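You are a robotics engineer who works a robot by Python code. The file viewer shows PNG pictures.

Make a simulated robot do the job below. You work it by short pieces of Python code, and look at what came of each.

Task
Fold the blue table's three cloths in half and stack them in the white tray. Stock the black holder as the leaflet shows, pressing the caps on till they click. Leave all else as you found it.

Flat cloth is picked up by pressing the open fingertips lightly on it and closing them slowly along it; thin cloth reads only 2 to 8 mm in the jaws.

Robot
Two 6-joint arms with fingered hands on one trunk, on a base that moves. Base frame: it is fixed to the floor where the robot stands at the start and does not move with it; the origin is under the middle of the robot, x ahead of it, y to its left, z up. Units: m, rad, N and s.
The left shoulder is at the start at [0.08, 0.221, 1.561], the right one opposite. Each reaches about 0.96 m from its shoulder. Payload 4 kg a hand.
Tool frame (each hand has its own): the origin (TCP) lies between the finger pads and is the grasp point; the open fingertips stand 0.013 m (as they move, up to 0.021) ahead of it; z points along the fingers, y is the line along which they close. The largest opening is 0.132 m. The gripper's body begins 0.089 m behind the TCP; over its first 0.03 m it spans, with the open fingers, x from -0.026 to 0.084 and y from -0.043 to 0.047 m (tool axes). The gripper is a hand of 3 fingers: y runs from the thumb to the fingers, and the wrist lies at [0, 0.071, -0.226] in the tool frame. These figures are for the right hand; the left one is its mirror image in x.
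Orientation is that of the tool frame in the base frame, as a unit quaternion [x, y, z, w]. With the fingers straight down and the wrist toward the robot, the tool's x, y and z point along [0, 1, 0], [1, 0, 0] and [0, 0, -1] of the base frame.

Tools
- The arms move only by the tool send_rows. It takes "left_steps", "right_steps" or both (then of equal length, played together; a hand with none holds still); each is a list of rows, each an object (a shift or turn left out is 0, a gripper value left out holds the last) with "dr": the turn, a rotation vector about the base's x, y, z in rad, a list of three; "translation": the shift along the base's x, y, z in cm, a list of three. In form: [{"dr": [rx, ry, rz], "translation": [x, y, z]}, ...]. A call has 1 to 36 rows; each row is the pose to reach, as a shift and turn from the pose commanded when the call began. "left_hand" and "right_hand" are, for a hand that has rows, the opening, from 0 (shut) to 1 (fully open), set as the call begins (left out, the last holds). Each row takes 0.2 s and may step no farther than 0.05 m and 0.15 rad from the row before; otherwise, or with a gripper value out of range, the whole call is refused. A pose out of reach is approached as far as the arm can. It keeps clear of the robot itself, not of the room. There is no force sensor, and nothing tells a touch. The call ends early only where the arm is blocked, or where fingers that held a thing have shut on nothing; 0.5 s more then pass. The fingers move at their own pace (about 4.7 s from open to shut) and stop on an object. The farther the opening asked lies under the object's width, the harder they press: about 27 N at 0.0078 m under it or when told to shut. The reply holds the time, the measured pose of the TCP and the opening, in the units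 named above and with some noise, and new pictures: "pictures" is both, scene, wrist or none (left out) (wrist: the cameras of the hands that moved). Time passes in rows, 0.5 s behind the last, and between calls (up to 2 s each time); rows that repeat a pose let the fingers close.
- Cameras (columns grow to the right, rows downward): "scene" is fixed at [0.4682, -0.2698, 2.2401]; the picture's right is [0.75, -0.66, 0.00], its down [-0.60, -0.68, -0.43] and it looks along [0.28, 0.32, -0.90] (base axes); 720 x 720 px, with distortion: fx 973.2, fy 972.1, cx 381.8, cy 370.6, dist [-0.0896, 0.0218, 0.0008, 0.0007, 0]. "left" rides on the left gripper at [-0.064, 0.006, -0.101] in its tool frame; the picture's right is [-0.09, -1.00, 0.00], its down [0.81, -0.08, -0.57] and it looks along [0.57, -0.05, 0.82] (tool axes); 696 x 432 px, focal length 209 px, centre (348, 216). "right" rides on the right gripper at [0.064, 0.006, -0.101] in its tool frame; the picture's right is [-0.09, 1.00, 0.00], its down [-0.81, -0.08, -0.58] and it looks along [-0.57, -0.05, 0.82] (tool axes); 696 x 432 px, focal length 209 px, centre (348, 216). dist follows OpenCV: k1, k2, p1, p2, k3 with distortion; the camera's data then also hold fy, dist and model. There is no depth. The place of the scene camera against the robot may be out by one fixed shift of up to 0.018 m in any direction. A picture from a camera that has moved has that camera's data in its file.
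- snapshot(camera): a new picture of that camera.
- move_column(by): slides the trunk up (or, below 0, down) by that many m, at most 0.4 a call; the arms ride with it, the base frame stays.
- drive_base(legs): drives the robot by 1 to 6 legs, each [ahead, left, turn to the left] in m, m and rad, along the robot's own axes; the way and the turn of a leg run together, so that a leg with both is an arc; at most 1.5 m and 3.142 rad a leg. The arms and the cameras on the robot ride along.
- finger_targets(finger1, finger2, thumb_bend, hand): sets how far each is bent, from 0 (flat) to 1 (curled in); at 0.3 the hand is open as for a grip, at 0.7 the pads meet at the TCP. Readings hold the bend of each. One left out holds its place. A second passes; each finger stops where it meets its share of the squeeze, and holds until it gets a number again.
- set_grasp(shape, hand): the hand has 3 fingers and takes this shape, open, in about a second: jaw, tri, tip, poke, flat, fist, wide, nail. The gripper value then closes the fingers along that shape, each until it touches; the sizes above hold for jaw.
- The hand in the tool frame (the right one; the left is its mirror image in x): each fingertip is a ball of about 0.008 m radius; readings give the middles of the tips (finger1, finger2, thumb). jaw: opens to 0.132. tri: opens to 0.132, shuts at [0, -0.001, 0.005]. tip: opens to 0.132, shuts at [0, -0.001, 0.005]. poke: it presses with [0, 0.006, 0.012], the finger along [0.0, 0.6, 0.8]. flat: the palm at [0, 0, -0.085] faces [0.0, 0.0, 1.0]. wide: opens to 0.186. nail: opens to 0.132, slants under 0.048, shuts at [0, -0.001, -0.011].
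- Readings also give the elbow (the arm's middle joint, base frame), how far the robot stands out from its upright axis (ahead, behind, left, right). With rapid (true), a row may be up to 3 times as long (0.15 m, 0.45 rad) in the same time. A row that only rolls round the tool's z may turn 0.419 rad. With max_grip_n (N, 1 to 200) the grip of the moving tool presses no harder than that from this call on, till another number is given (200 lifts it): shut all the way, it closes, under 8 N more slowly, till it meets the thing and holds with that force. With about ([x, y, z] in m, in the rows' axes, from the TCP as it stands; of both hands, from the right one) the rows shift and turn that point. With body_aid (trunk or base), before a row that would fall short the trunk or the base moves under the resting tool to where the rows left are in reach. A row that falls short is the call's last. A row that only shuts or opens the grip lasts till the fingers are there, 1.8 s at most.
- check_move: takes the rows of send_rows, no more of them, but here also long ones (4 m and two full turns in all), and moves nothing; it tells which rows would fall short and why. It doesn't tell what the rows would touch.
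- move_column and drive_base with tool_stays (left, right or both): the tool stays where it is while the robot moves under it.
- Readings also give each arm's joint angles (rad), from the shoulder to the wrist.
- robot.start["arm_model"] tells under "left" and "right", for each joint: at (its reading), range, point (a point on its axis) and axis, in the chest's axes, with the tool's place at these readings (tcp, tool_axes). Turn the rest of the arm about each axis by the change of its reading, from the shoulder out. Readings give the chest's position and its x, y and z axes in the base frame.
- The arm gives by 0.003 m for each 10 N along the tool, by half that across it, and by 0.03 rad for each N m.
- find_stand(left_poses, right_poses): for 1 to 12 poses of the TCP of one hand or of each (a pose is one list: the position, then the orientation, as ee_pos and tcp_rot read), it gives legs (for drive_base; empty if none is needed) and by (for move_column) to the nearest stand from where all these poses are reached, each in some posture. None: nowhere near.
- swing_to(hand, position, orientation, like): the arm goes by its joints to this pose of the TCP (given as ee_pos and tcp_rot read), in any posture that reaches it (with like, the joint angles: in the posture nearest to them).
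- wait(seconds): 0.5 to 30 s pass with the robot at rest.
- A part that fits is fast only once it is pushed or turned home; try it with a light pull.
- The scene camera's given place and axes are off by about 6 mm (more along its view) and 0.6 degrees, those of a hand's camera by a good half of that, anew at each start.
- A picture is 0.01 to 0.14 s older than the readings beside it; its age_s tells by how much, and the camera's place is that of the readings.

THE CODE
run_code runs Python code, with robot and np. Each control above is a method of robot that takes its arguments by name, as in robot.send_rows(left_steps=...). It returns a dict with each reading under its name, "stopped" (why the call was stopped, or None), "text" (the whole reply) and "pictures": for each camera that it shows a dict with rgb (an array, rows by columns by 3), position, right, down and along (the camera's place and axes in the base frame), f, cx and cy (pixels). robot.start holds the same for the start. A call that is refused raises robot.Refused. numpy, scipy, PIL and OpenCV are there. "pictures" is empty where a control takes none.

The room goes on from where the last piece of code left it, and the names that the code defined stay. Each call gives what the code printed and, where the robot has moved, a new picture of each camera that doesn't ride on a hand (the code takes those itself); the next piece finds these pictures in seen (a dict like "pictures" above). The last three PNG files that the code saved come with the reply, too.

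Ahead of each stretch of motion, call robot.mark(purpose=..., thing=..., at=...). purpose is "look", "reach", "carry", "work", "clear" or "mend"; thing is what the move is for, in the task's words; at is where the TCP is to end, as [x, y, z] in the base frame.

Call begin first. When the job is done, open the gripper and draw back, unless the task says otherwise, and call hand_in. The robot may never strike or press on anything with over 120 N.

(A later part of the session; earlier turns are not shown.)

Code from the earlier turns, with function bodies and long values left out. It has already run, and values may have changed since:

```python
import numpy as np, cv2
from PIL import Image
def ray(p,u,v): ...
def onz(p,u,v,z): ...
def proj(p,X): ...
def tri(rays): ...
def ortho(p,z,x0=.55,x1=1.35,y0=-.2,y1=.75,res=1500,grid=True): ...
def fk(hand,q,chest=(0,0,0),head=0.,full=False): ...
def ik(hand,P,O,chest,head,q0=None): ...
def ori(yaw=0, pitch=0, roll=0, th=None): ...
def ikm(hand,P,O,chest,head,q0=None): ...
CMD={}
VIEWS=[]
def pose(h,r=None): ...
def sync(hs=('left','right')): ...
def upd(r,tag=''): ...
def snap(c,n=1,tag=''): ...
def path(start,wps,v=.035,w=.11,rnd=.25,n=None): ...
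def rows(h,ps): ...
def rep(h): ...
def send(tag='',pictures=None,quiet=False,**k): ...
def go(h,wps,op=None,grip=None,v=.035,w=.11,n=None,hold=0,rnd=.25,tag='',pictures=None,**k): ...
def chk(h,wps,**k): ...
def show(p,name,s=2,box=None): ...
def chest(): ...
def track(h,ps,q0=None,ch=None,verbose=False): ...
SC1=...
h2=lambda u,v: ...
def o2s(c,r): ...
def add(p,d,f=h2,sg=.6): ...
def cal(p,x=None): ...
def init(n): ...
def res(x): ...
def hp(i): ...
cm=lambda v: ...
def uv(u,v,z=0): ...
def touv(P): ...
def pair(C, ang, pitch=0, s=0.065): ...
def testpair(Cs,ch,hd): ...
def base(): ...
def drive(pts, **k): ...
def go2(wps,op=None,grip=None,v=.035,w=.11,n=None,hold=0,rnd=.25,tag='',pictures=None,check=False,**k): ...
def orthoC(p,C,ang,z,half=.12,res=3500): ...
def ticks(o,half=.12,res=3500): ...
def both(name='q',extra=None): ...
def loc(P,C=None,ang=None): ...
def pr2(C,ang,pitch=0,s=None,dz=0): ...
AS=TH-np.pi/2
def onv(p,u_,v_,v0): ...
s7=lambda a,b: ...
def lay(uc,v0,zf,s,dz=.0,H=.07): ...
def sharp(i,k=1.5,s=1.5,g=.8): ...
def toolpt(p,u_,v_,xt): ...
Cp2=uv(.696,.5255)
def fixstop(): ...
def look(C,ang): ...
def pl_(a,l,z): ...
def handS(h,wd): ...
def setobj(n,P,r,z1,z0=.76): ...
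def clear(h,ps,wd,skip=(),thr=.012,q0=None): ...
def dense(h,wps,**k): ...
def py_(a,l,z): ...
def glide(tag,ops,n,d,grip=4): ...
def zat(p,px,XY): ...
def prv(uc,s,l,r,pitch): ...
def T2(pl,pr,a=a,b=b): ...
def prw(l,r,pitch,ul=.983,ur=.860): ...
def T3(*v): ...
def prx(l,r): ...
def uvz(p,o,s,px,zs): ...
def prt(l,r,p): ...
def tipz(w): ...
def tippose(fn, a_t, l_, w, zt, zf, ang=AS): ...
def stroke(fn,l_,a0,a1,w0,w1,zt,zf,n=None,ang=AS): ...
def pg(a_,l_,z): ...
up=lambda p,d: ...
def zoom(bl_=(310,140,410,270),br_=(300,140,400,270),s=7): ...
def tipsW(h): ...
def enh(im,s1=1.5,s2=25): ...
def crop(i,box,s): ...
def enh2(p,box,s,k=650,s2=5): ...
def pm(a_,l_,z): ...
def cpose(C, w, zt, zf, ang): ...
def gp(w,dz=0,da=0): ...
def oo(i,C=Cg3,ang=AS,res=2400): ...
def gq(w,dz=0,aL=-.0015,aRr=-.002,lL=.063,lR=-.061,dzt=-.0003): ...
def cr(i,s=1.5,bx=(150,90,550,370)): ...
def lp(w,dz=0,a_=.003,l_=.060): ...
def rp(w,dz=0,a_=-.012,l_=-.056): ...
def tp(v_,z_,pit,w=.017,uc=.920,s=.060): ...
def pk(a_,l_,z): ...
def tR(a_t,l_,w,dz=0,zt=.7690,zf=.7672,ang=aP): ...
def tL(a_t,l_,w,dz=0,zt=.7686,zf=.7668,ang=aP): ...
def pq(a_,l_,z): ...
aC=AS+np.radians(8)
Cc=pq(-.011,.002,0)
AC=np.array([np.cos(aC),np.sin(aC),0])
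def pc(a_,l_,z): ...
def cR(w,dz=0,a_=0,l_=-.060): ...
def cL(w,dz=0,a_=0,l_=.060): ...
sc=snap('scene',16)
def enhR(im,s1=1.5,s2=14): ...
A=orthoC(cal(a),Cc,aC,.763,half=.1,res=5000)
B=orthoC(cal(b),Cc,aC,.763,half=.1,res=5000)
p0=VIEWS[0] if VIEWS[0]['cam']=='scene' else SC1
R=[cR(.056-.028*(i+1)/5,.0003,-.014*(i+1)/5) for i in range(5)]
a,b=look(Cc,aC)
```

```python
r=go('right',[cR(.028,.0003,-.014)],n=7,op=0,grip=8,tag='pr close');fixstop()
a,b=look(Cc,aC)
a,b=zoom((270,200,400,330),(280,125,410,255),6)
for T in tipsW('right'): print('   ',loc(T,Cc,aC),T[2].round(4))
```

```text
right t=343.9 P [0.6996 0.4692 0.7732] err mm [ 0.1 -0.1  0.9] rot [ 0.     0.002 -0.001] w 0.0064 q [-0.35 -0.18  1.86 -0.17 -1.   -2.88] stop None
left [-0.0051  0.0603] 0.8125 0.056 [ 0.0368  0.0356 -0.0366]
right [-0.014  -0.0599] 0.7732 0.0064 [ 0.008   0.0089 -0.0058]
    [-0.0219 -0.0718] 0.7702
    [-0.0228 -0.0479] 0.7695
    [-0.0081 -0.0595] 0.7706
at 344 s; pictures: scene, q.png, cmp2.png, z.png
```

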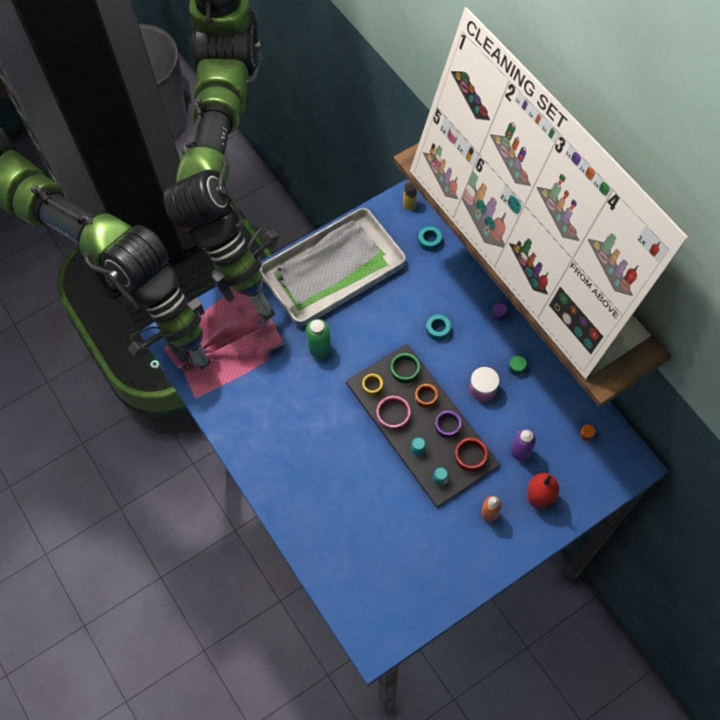

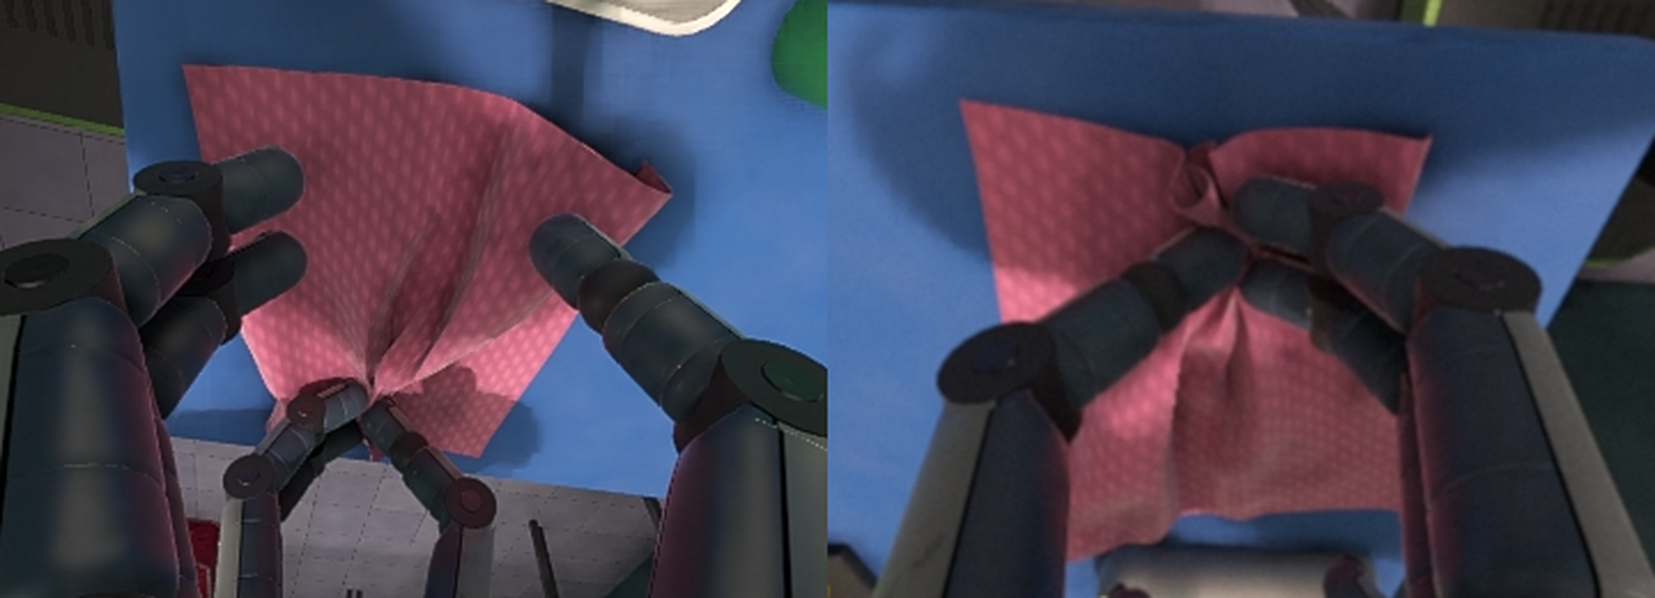

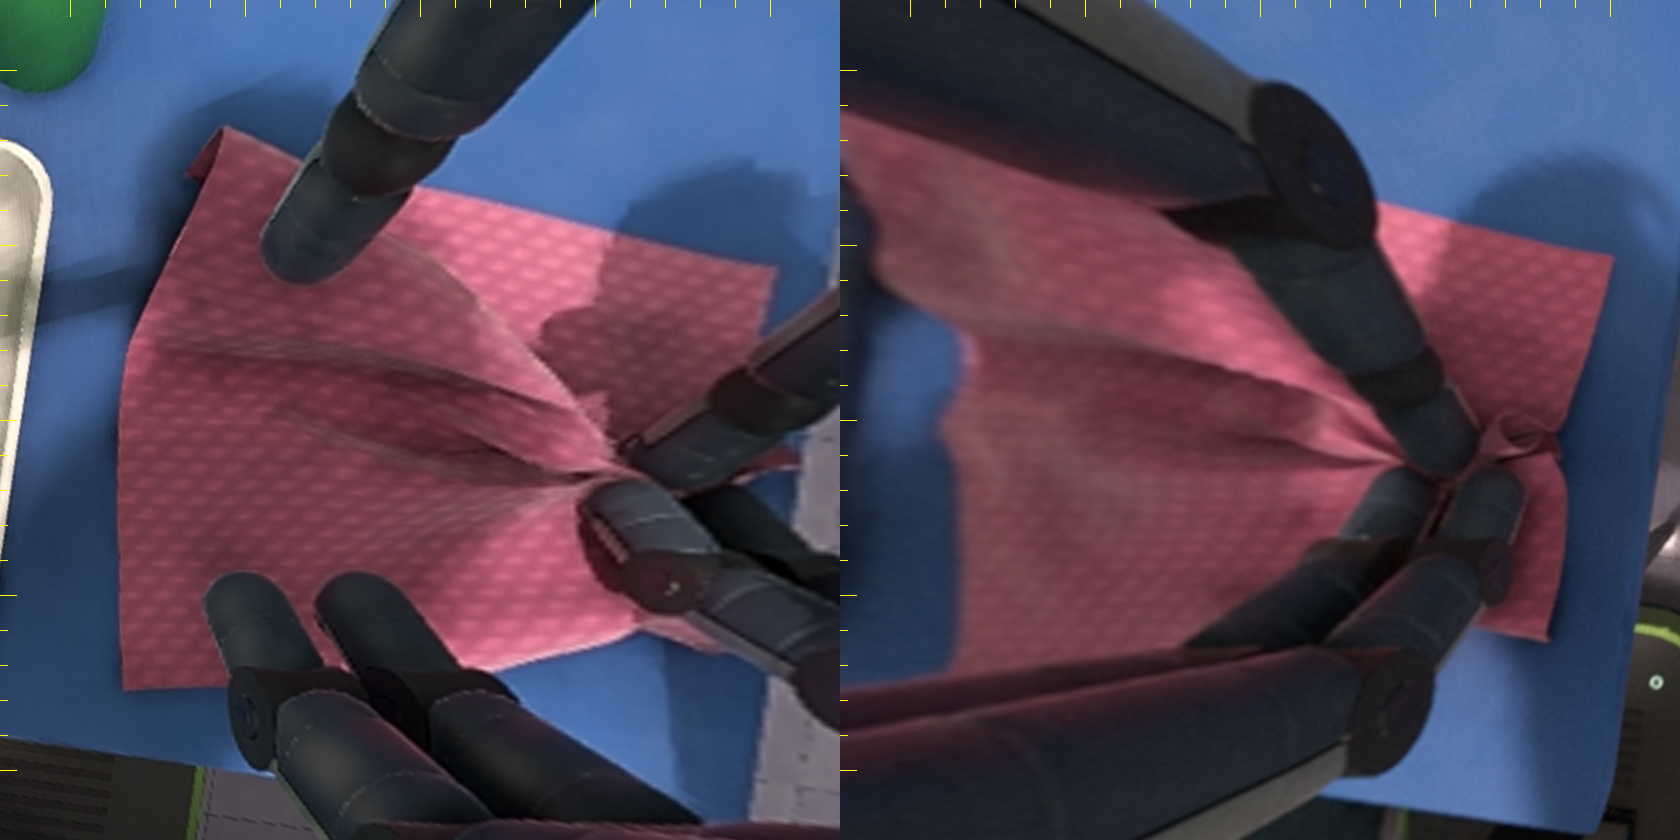

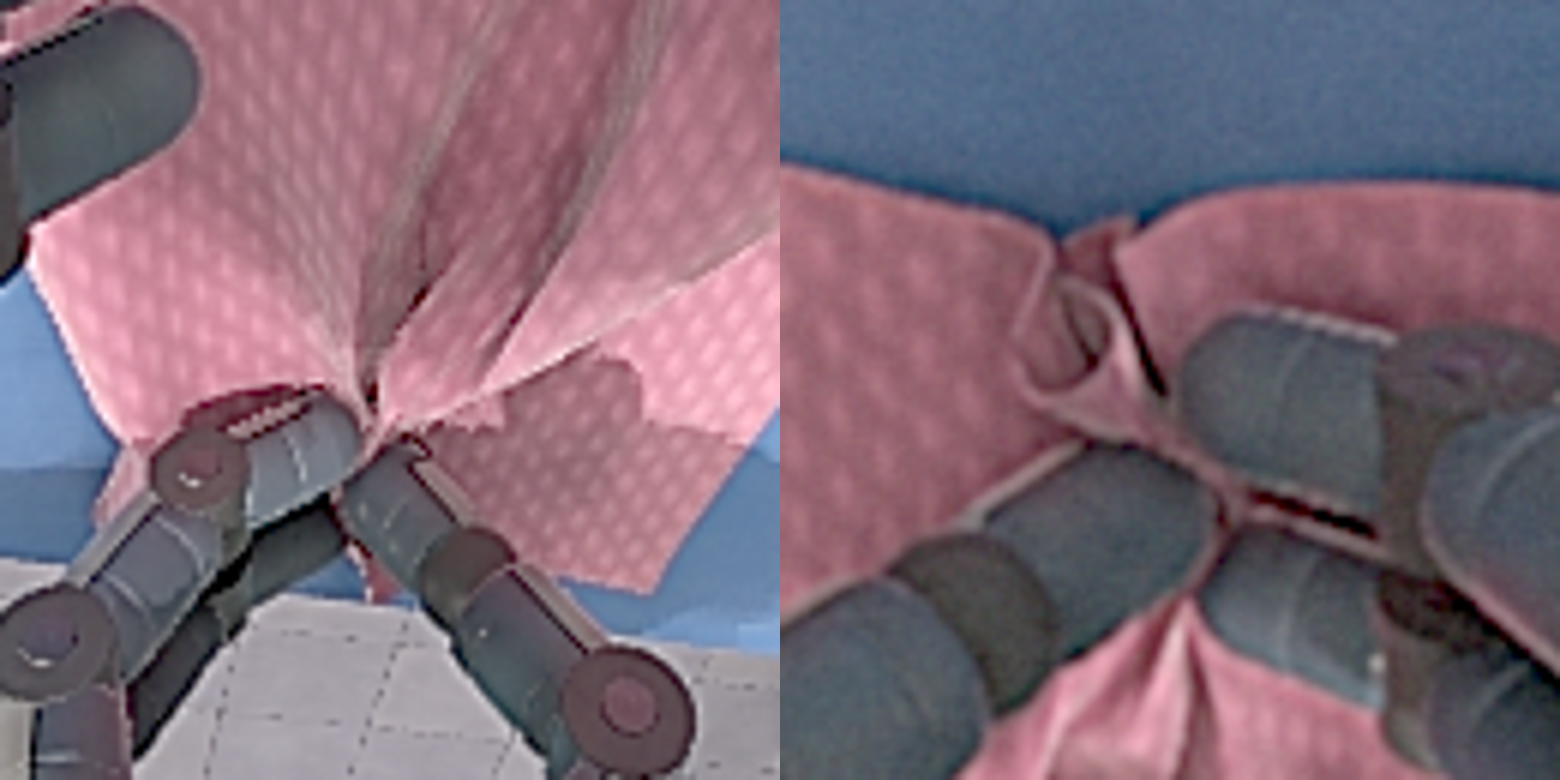

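```python
robot.mark(purpose='work',thing='pink cloth',at=[float(x) for x in CMD['right'][0]+np.array([0,0,.04])])
PR=(CMD['right'][0]+np.array([0,0,.04])+.012*AC,CMD['right'][1])
r=go('right',[up(CMD['right'],.015),PR],n=6,grip=9,tag='p tent');fixstop()
a,b=look(Cc,aC)
sc=snap('scene',8);show(sharp(sc['rgb']),'s',7,(160,280,310,425))
```

```text
right t=345.9 P [0.6996 0.4575 0.8121] err mm [-0.1  0.2 -0.2] rot [ 0.002  0.002 -0.001] w 0.0052 q [-0.35 -0.14  1.94 -0.15 -1.11 -2.92] stop None
left [-0.0051  0.0602] 0.8124 0.056 [ 0.0368  0.0356 -0.0366]
right [-0.0023 -0.0601] 0.8121 0.0052 [ 0.007   0.0065 -0.005 ]
at 346 s; pictures: scene, q.png, cmp2.png, s.png
```

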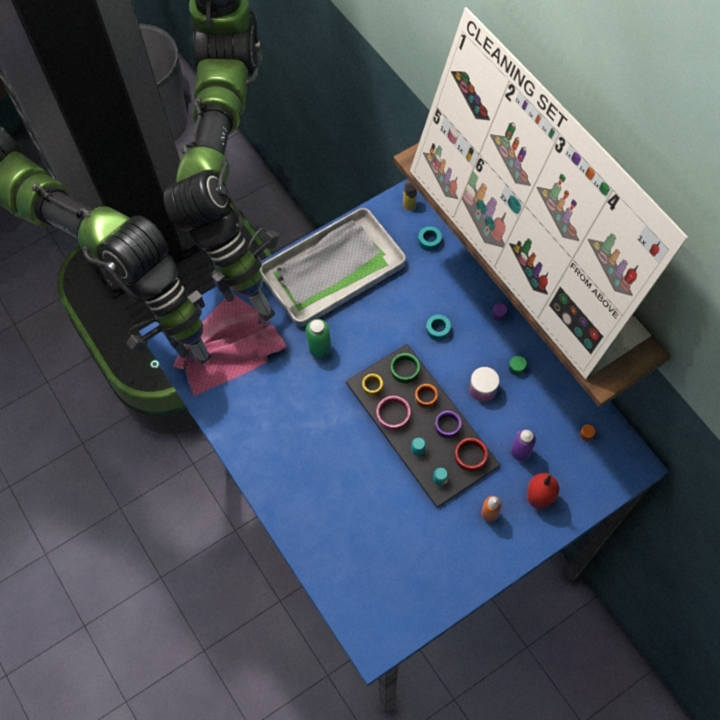

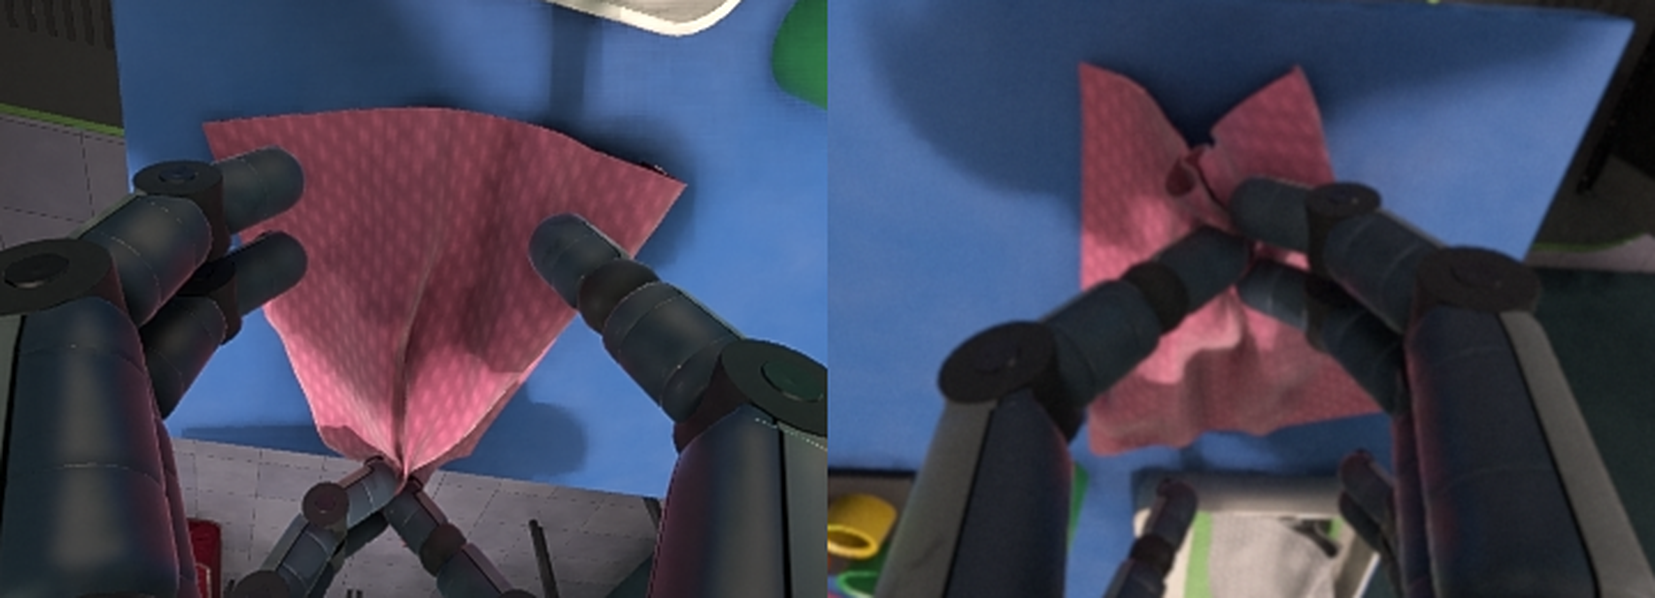

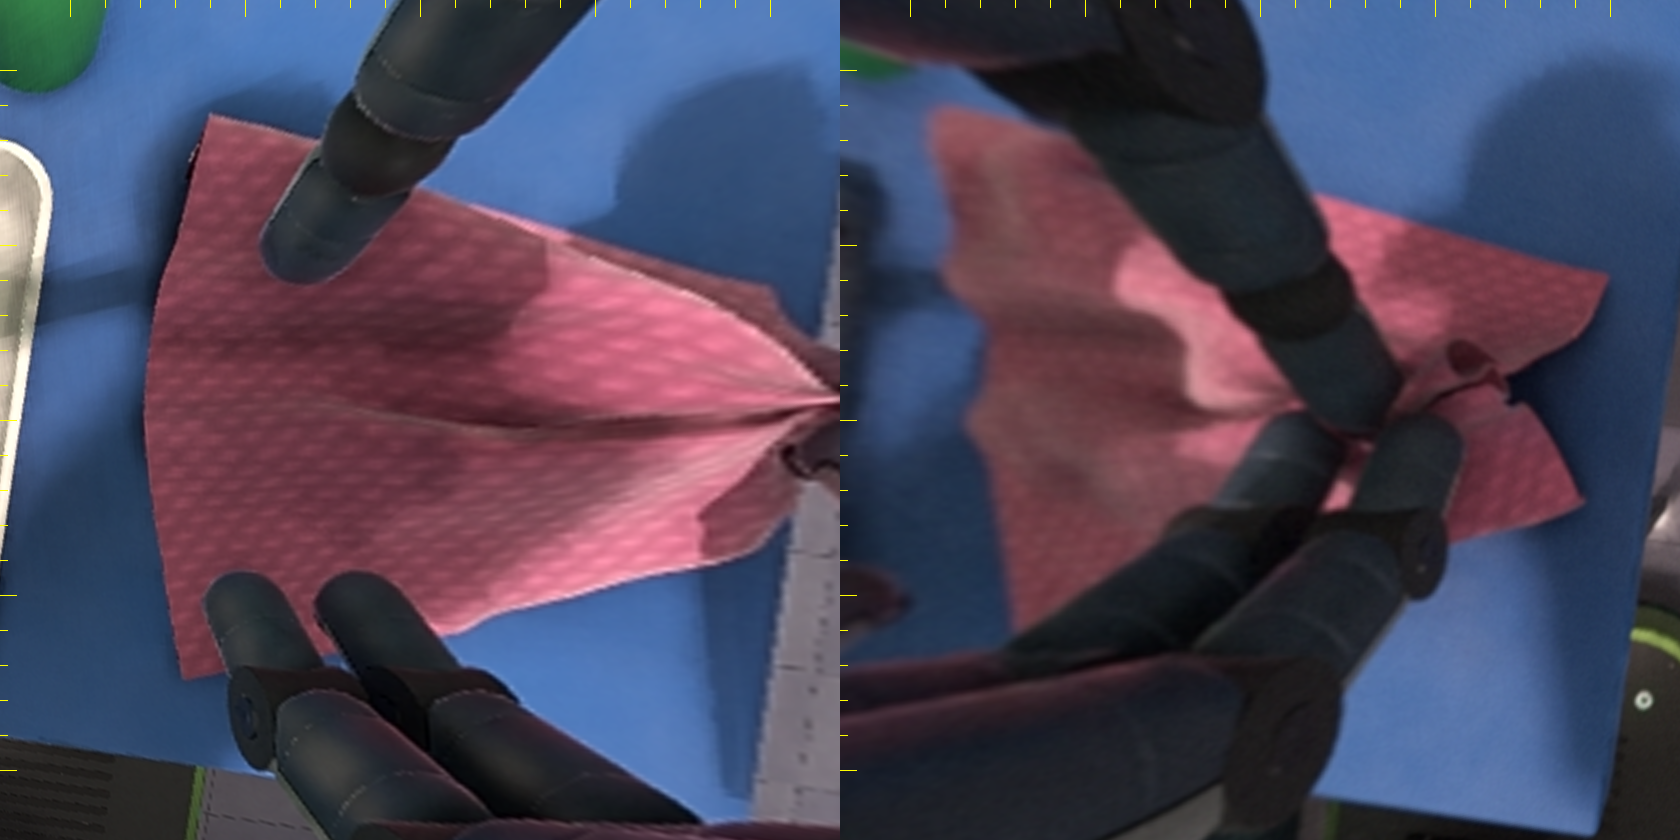

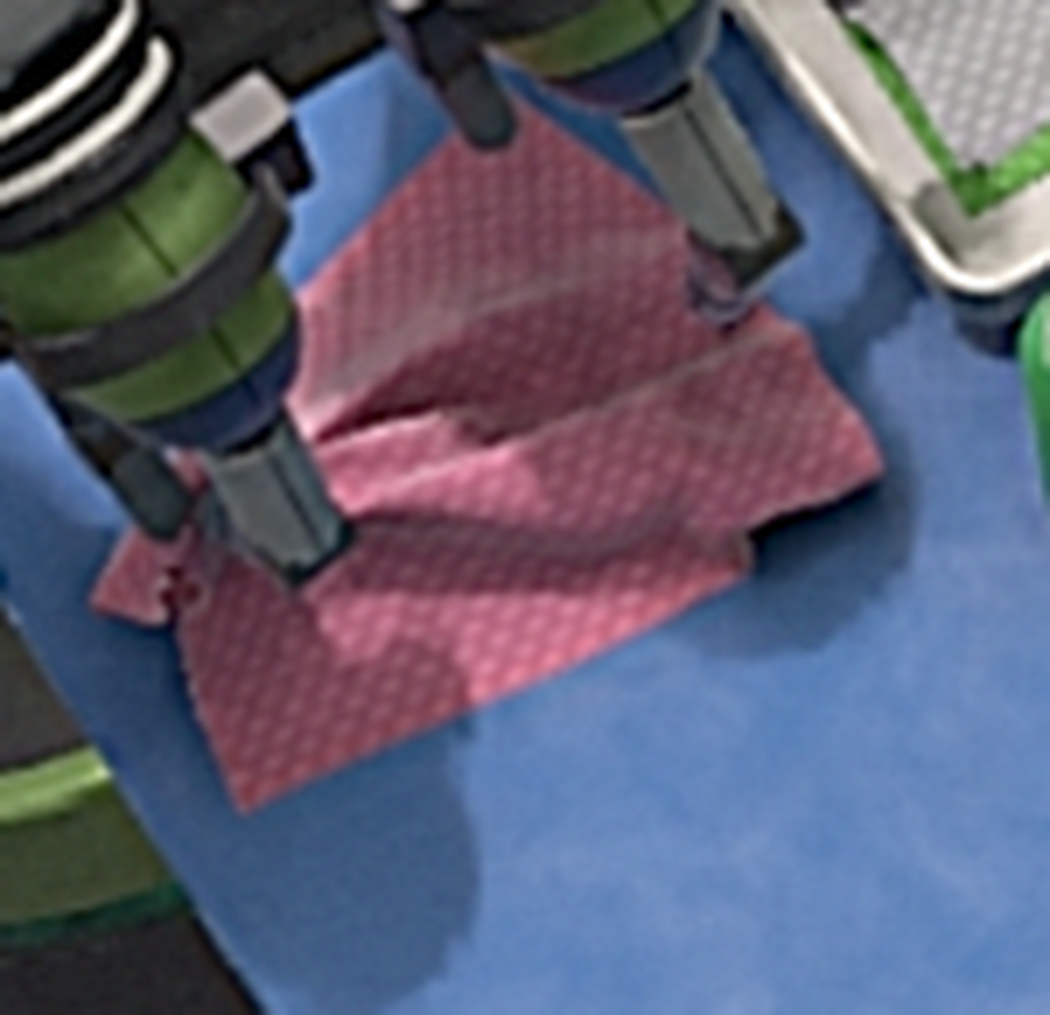

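```python
robot.mark(purpose='reach',thing='pink cloth',at=[float(x) for x in cL(.052,0,.016,.051)[0]])
r=go('left',[cL(.052,.028,.016,.051),cL(.052,.008,.016,.051),cL(.052,.0003,.016,.051)],n=6,op=.052/.132,grip=200,tag='pl press');fixstop()
a,b=look(Cc,aC)
for T in tipsW('left'): print('   ',loc(T,Cc,aC),T[2].round(4))
```

```text
left t=347.5 P [0.8113 0.4412 0.7747] err mm [0.3 0.  2. ] rot [ 0.004 -0.004 -0.001] w 0.0516 q [-0.61 -0.01  1.69 -0.51 -1.18 -2.32] stop None
left [0.0159 0.0513] 0.7747 0.0516 [ 0.0344  0.0339 -0.0348]
right [-0.0025 -0.0596] 0.8124 0.0052 [ 0.007   0.0065 -0.005 ]
    [-0.0184  0.0631] 0.7692
    [-0.0179  0.0393] 0.7692
    [0.0507 0.0521] 0.7719
at 348 s; pictures: scene, q.png, cmp2.png
```

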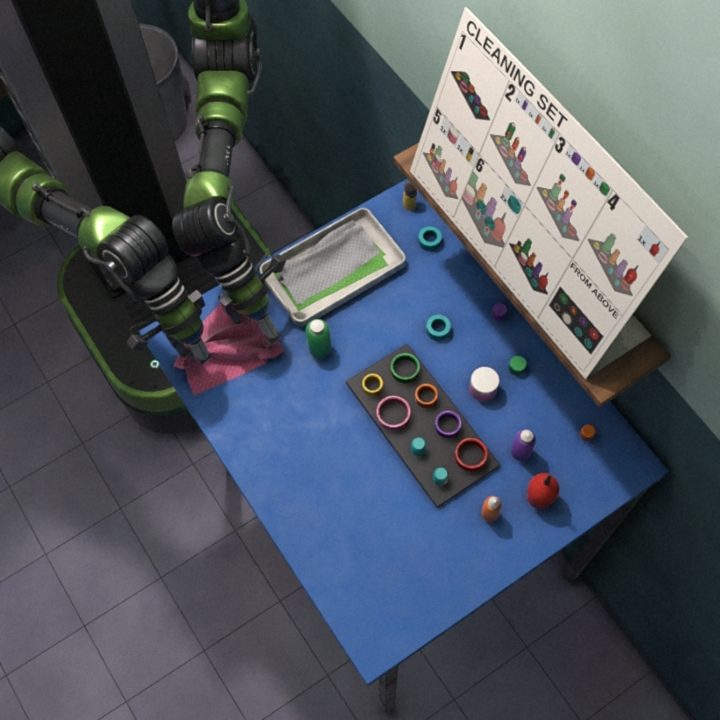

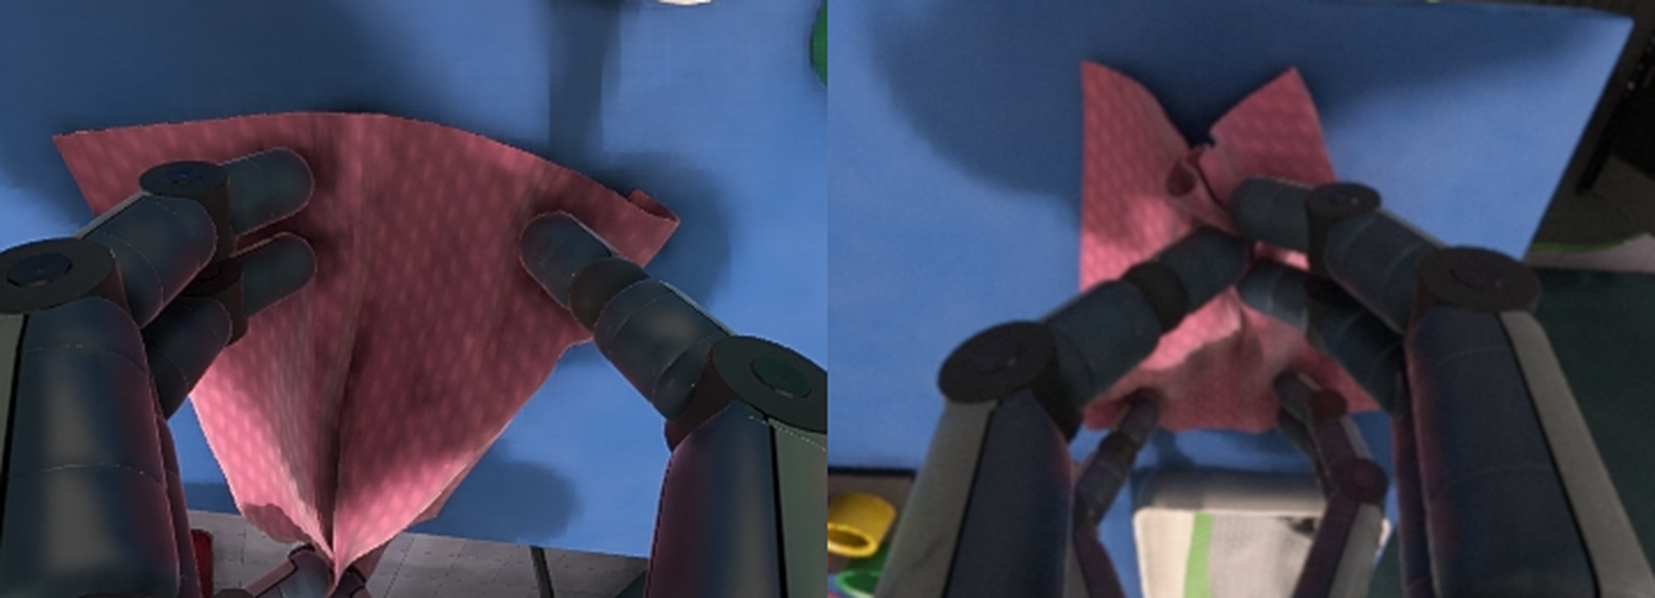

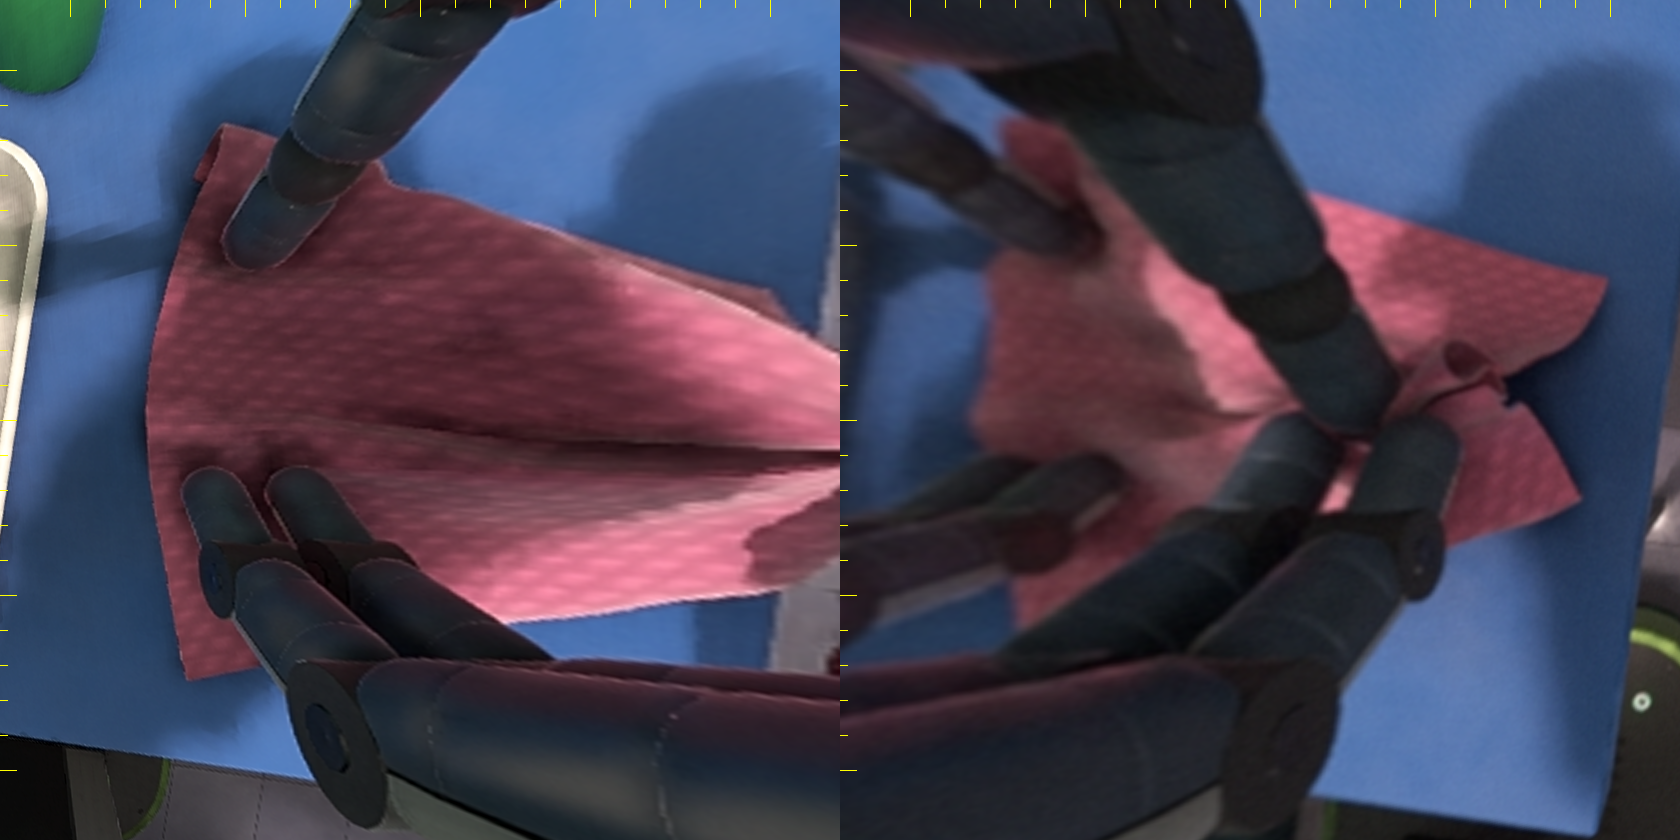

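```python
L=[cL(.052-.026*(i+1)/5,.0003,.016-.013*(i+1)/5,.051) for i in range(5)]
r=send('pl half',left=L,left_hand=.026/.132,max_grip_n=10);fixstop()
a,b=look(Cc,aC)
for T in tipsW('left'): print('   ',loc(T,Cc,aC),T[2].round(4))
```

```text
left t=349.2 P [0.8106 0.4542 0.7734] err mm [-0.2  0.1  1.5] rot [-0.001 -0.002 -0.001] w 0.02 q [-0.64 -0.03  1.72 -0.52 -1.18 -2.29] stop None
left [0.0029 0.0508] 0.7734 0.02 [ 0.0187  0.0145 -0.013 ]
right [-0.0023 -0.0597] 0.8124 0.0052 [ 0.007   0.0065 -0.005 ]
    [-0.0157  0.0625] 0.7693
    [-0.0116  0.0387] 0.7686
    [0.0159 0.0509] 0.7701
at 349 s; pictures: scene, q.png, cmp2.png
```

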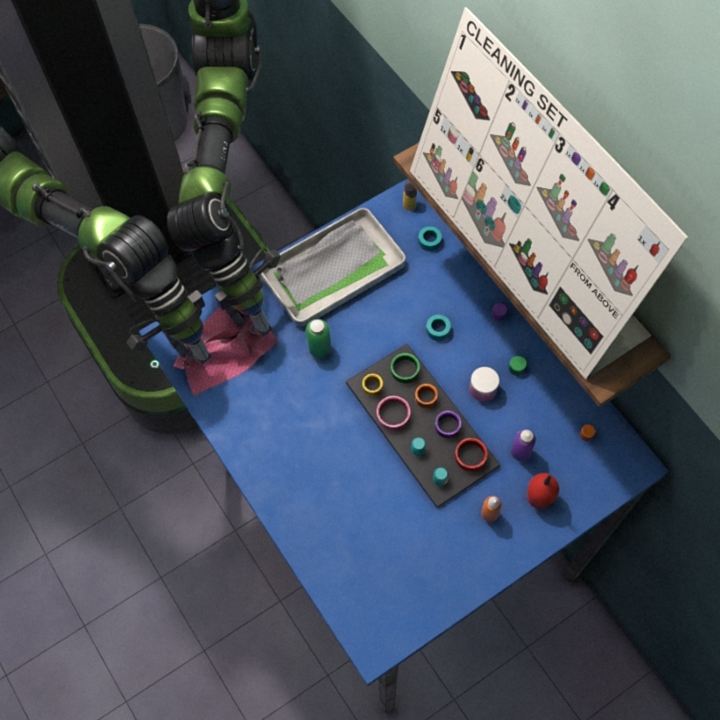

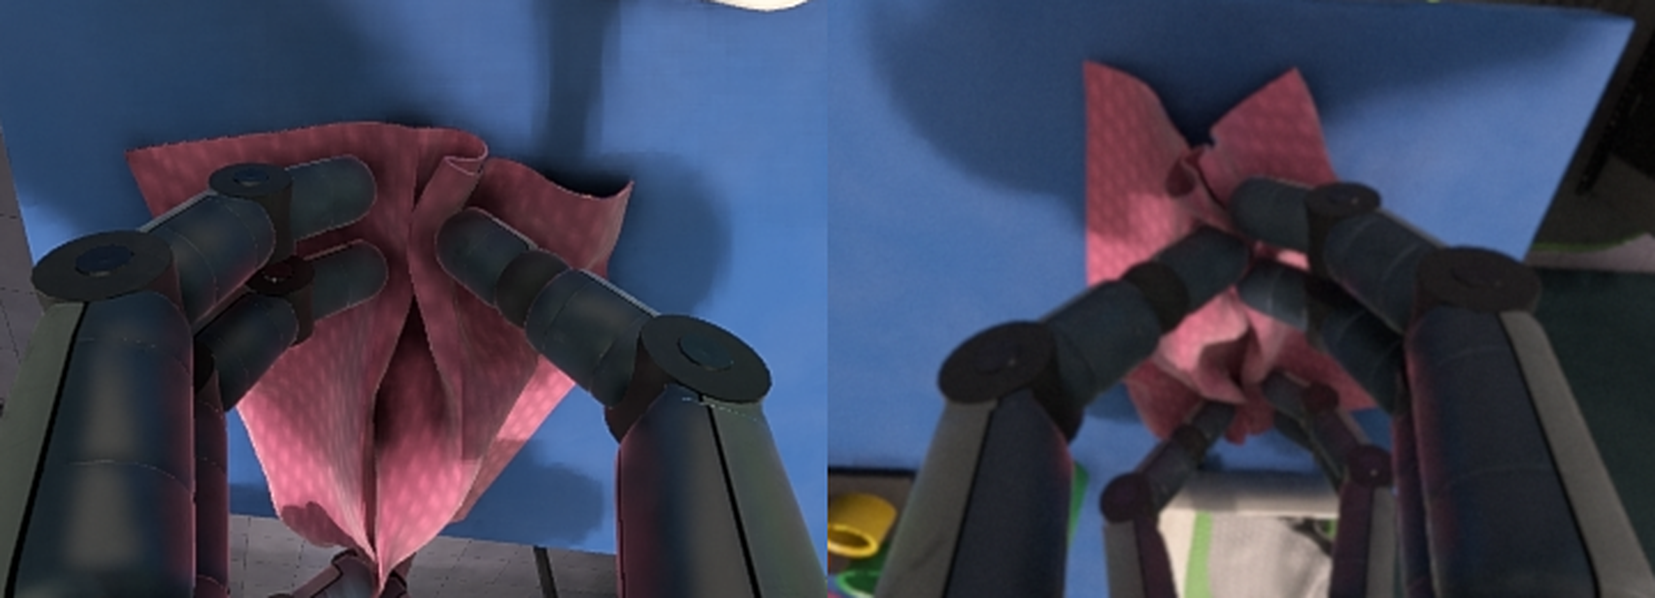

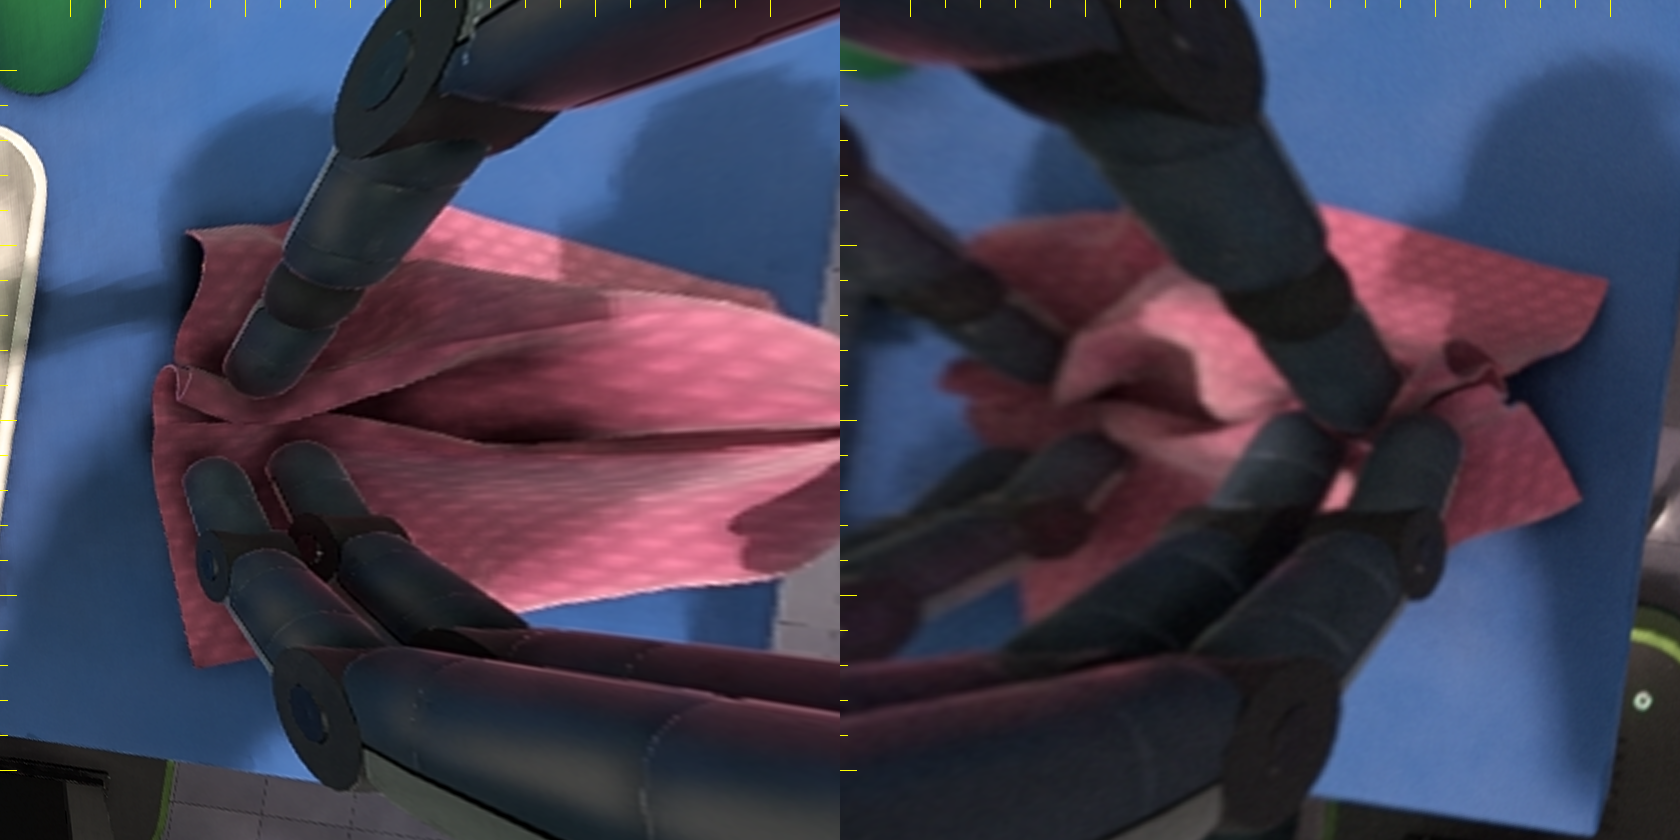

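```python
r=go('left',[cL(.026,.0003,.003,.051)],n=7,op=0,grip=8,tag='pl close');fixstop()
a,b=look(Cc,aC)
a,b=zoom((290,125,430,320),(280,125,420,320),6)
for T in tipsW('left'): print('   ',loc(T,Cc,aC),T[2].round(4))
```

```text
left t=351.2 P [0.8106 0.4543 0.773 ] err mm [-0.2  0.2  1.1] rot [-0.001 -0.002 -0.003] w 0.0072 q [-0.64 -0.03  1.72 -0.52 -1.18 -2.29] stop None
left [0.0028 0.0508] 0.773 0.0072 [ 0.0105  0.0091 -0.0051]
right [-0.0023 -0.0597] 0.8124 0.0052 [ 0.007   0.0065 -0.005 ]
    [-0.0076  0.0628] 0.7693
    [-0.0063  0.0385] 0.7693
    [0.0079 0.0509] 0.7716
at 351 s; pictures: scene, q.png, cmp2.png, z.png
```

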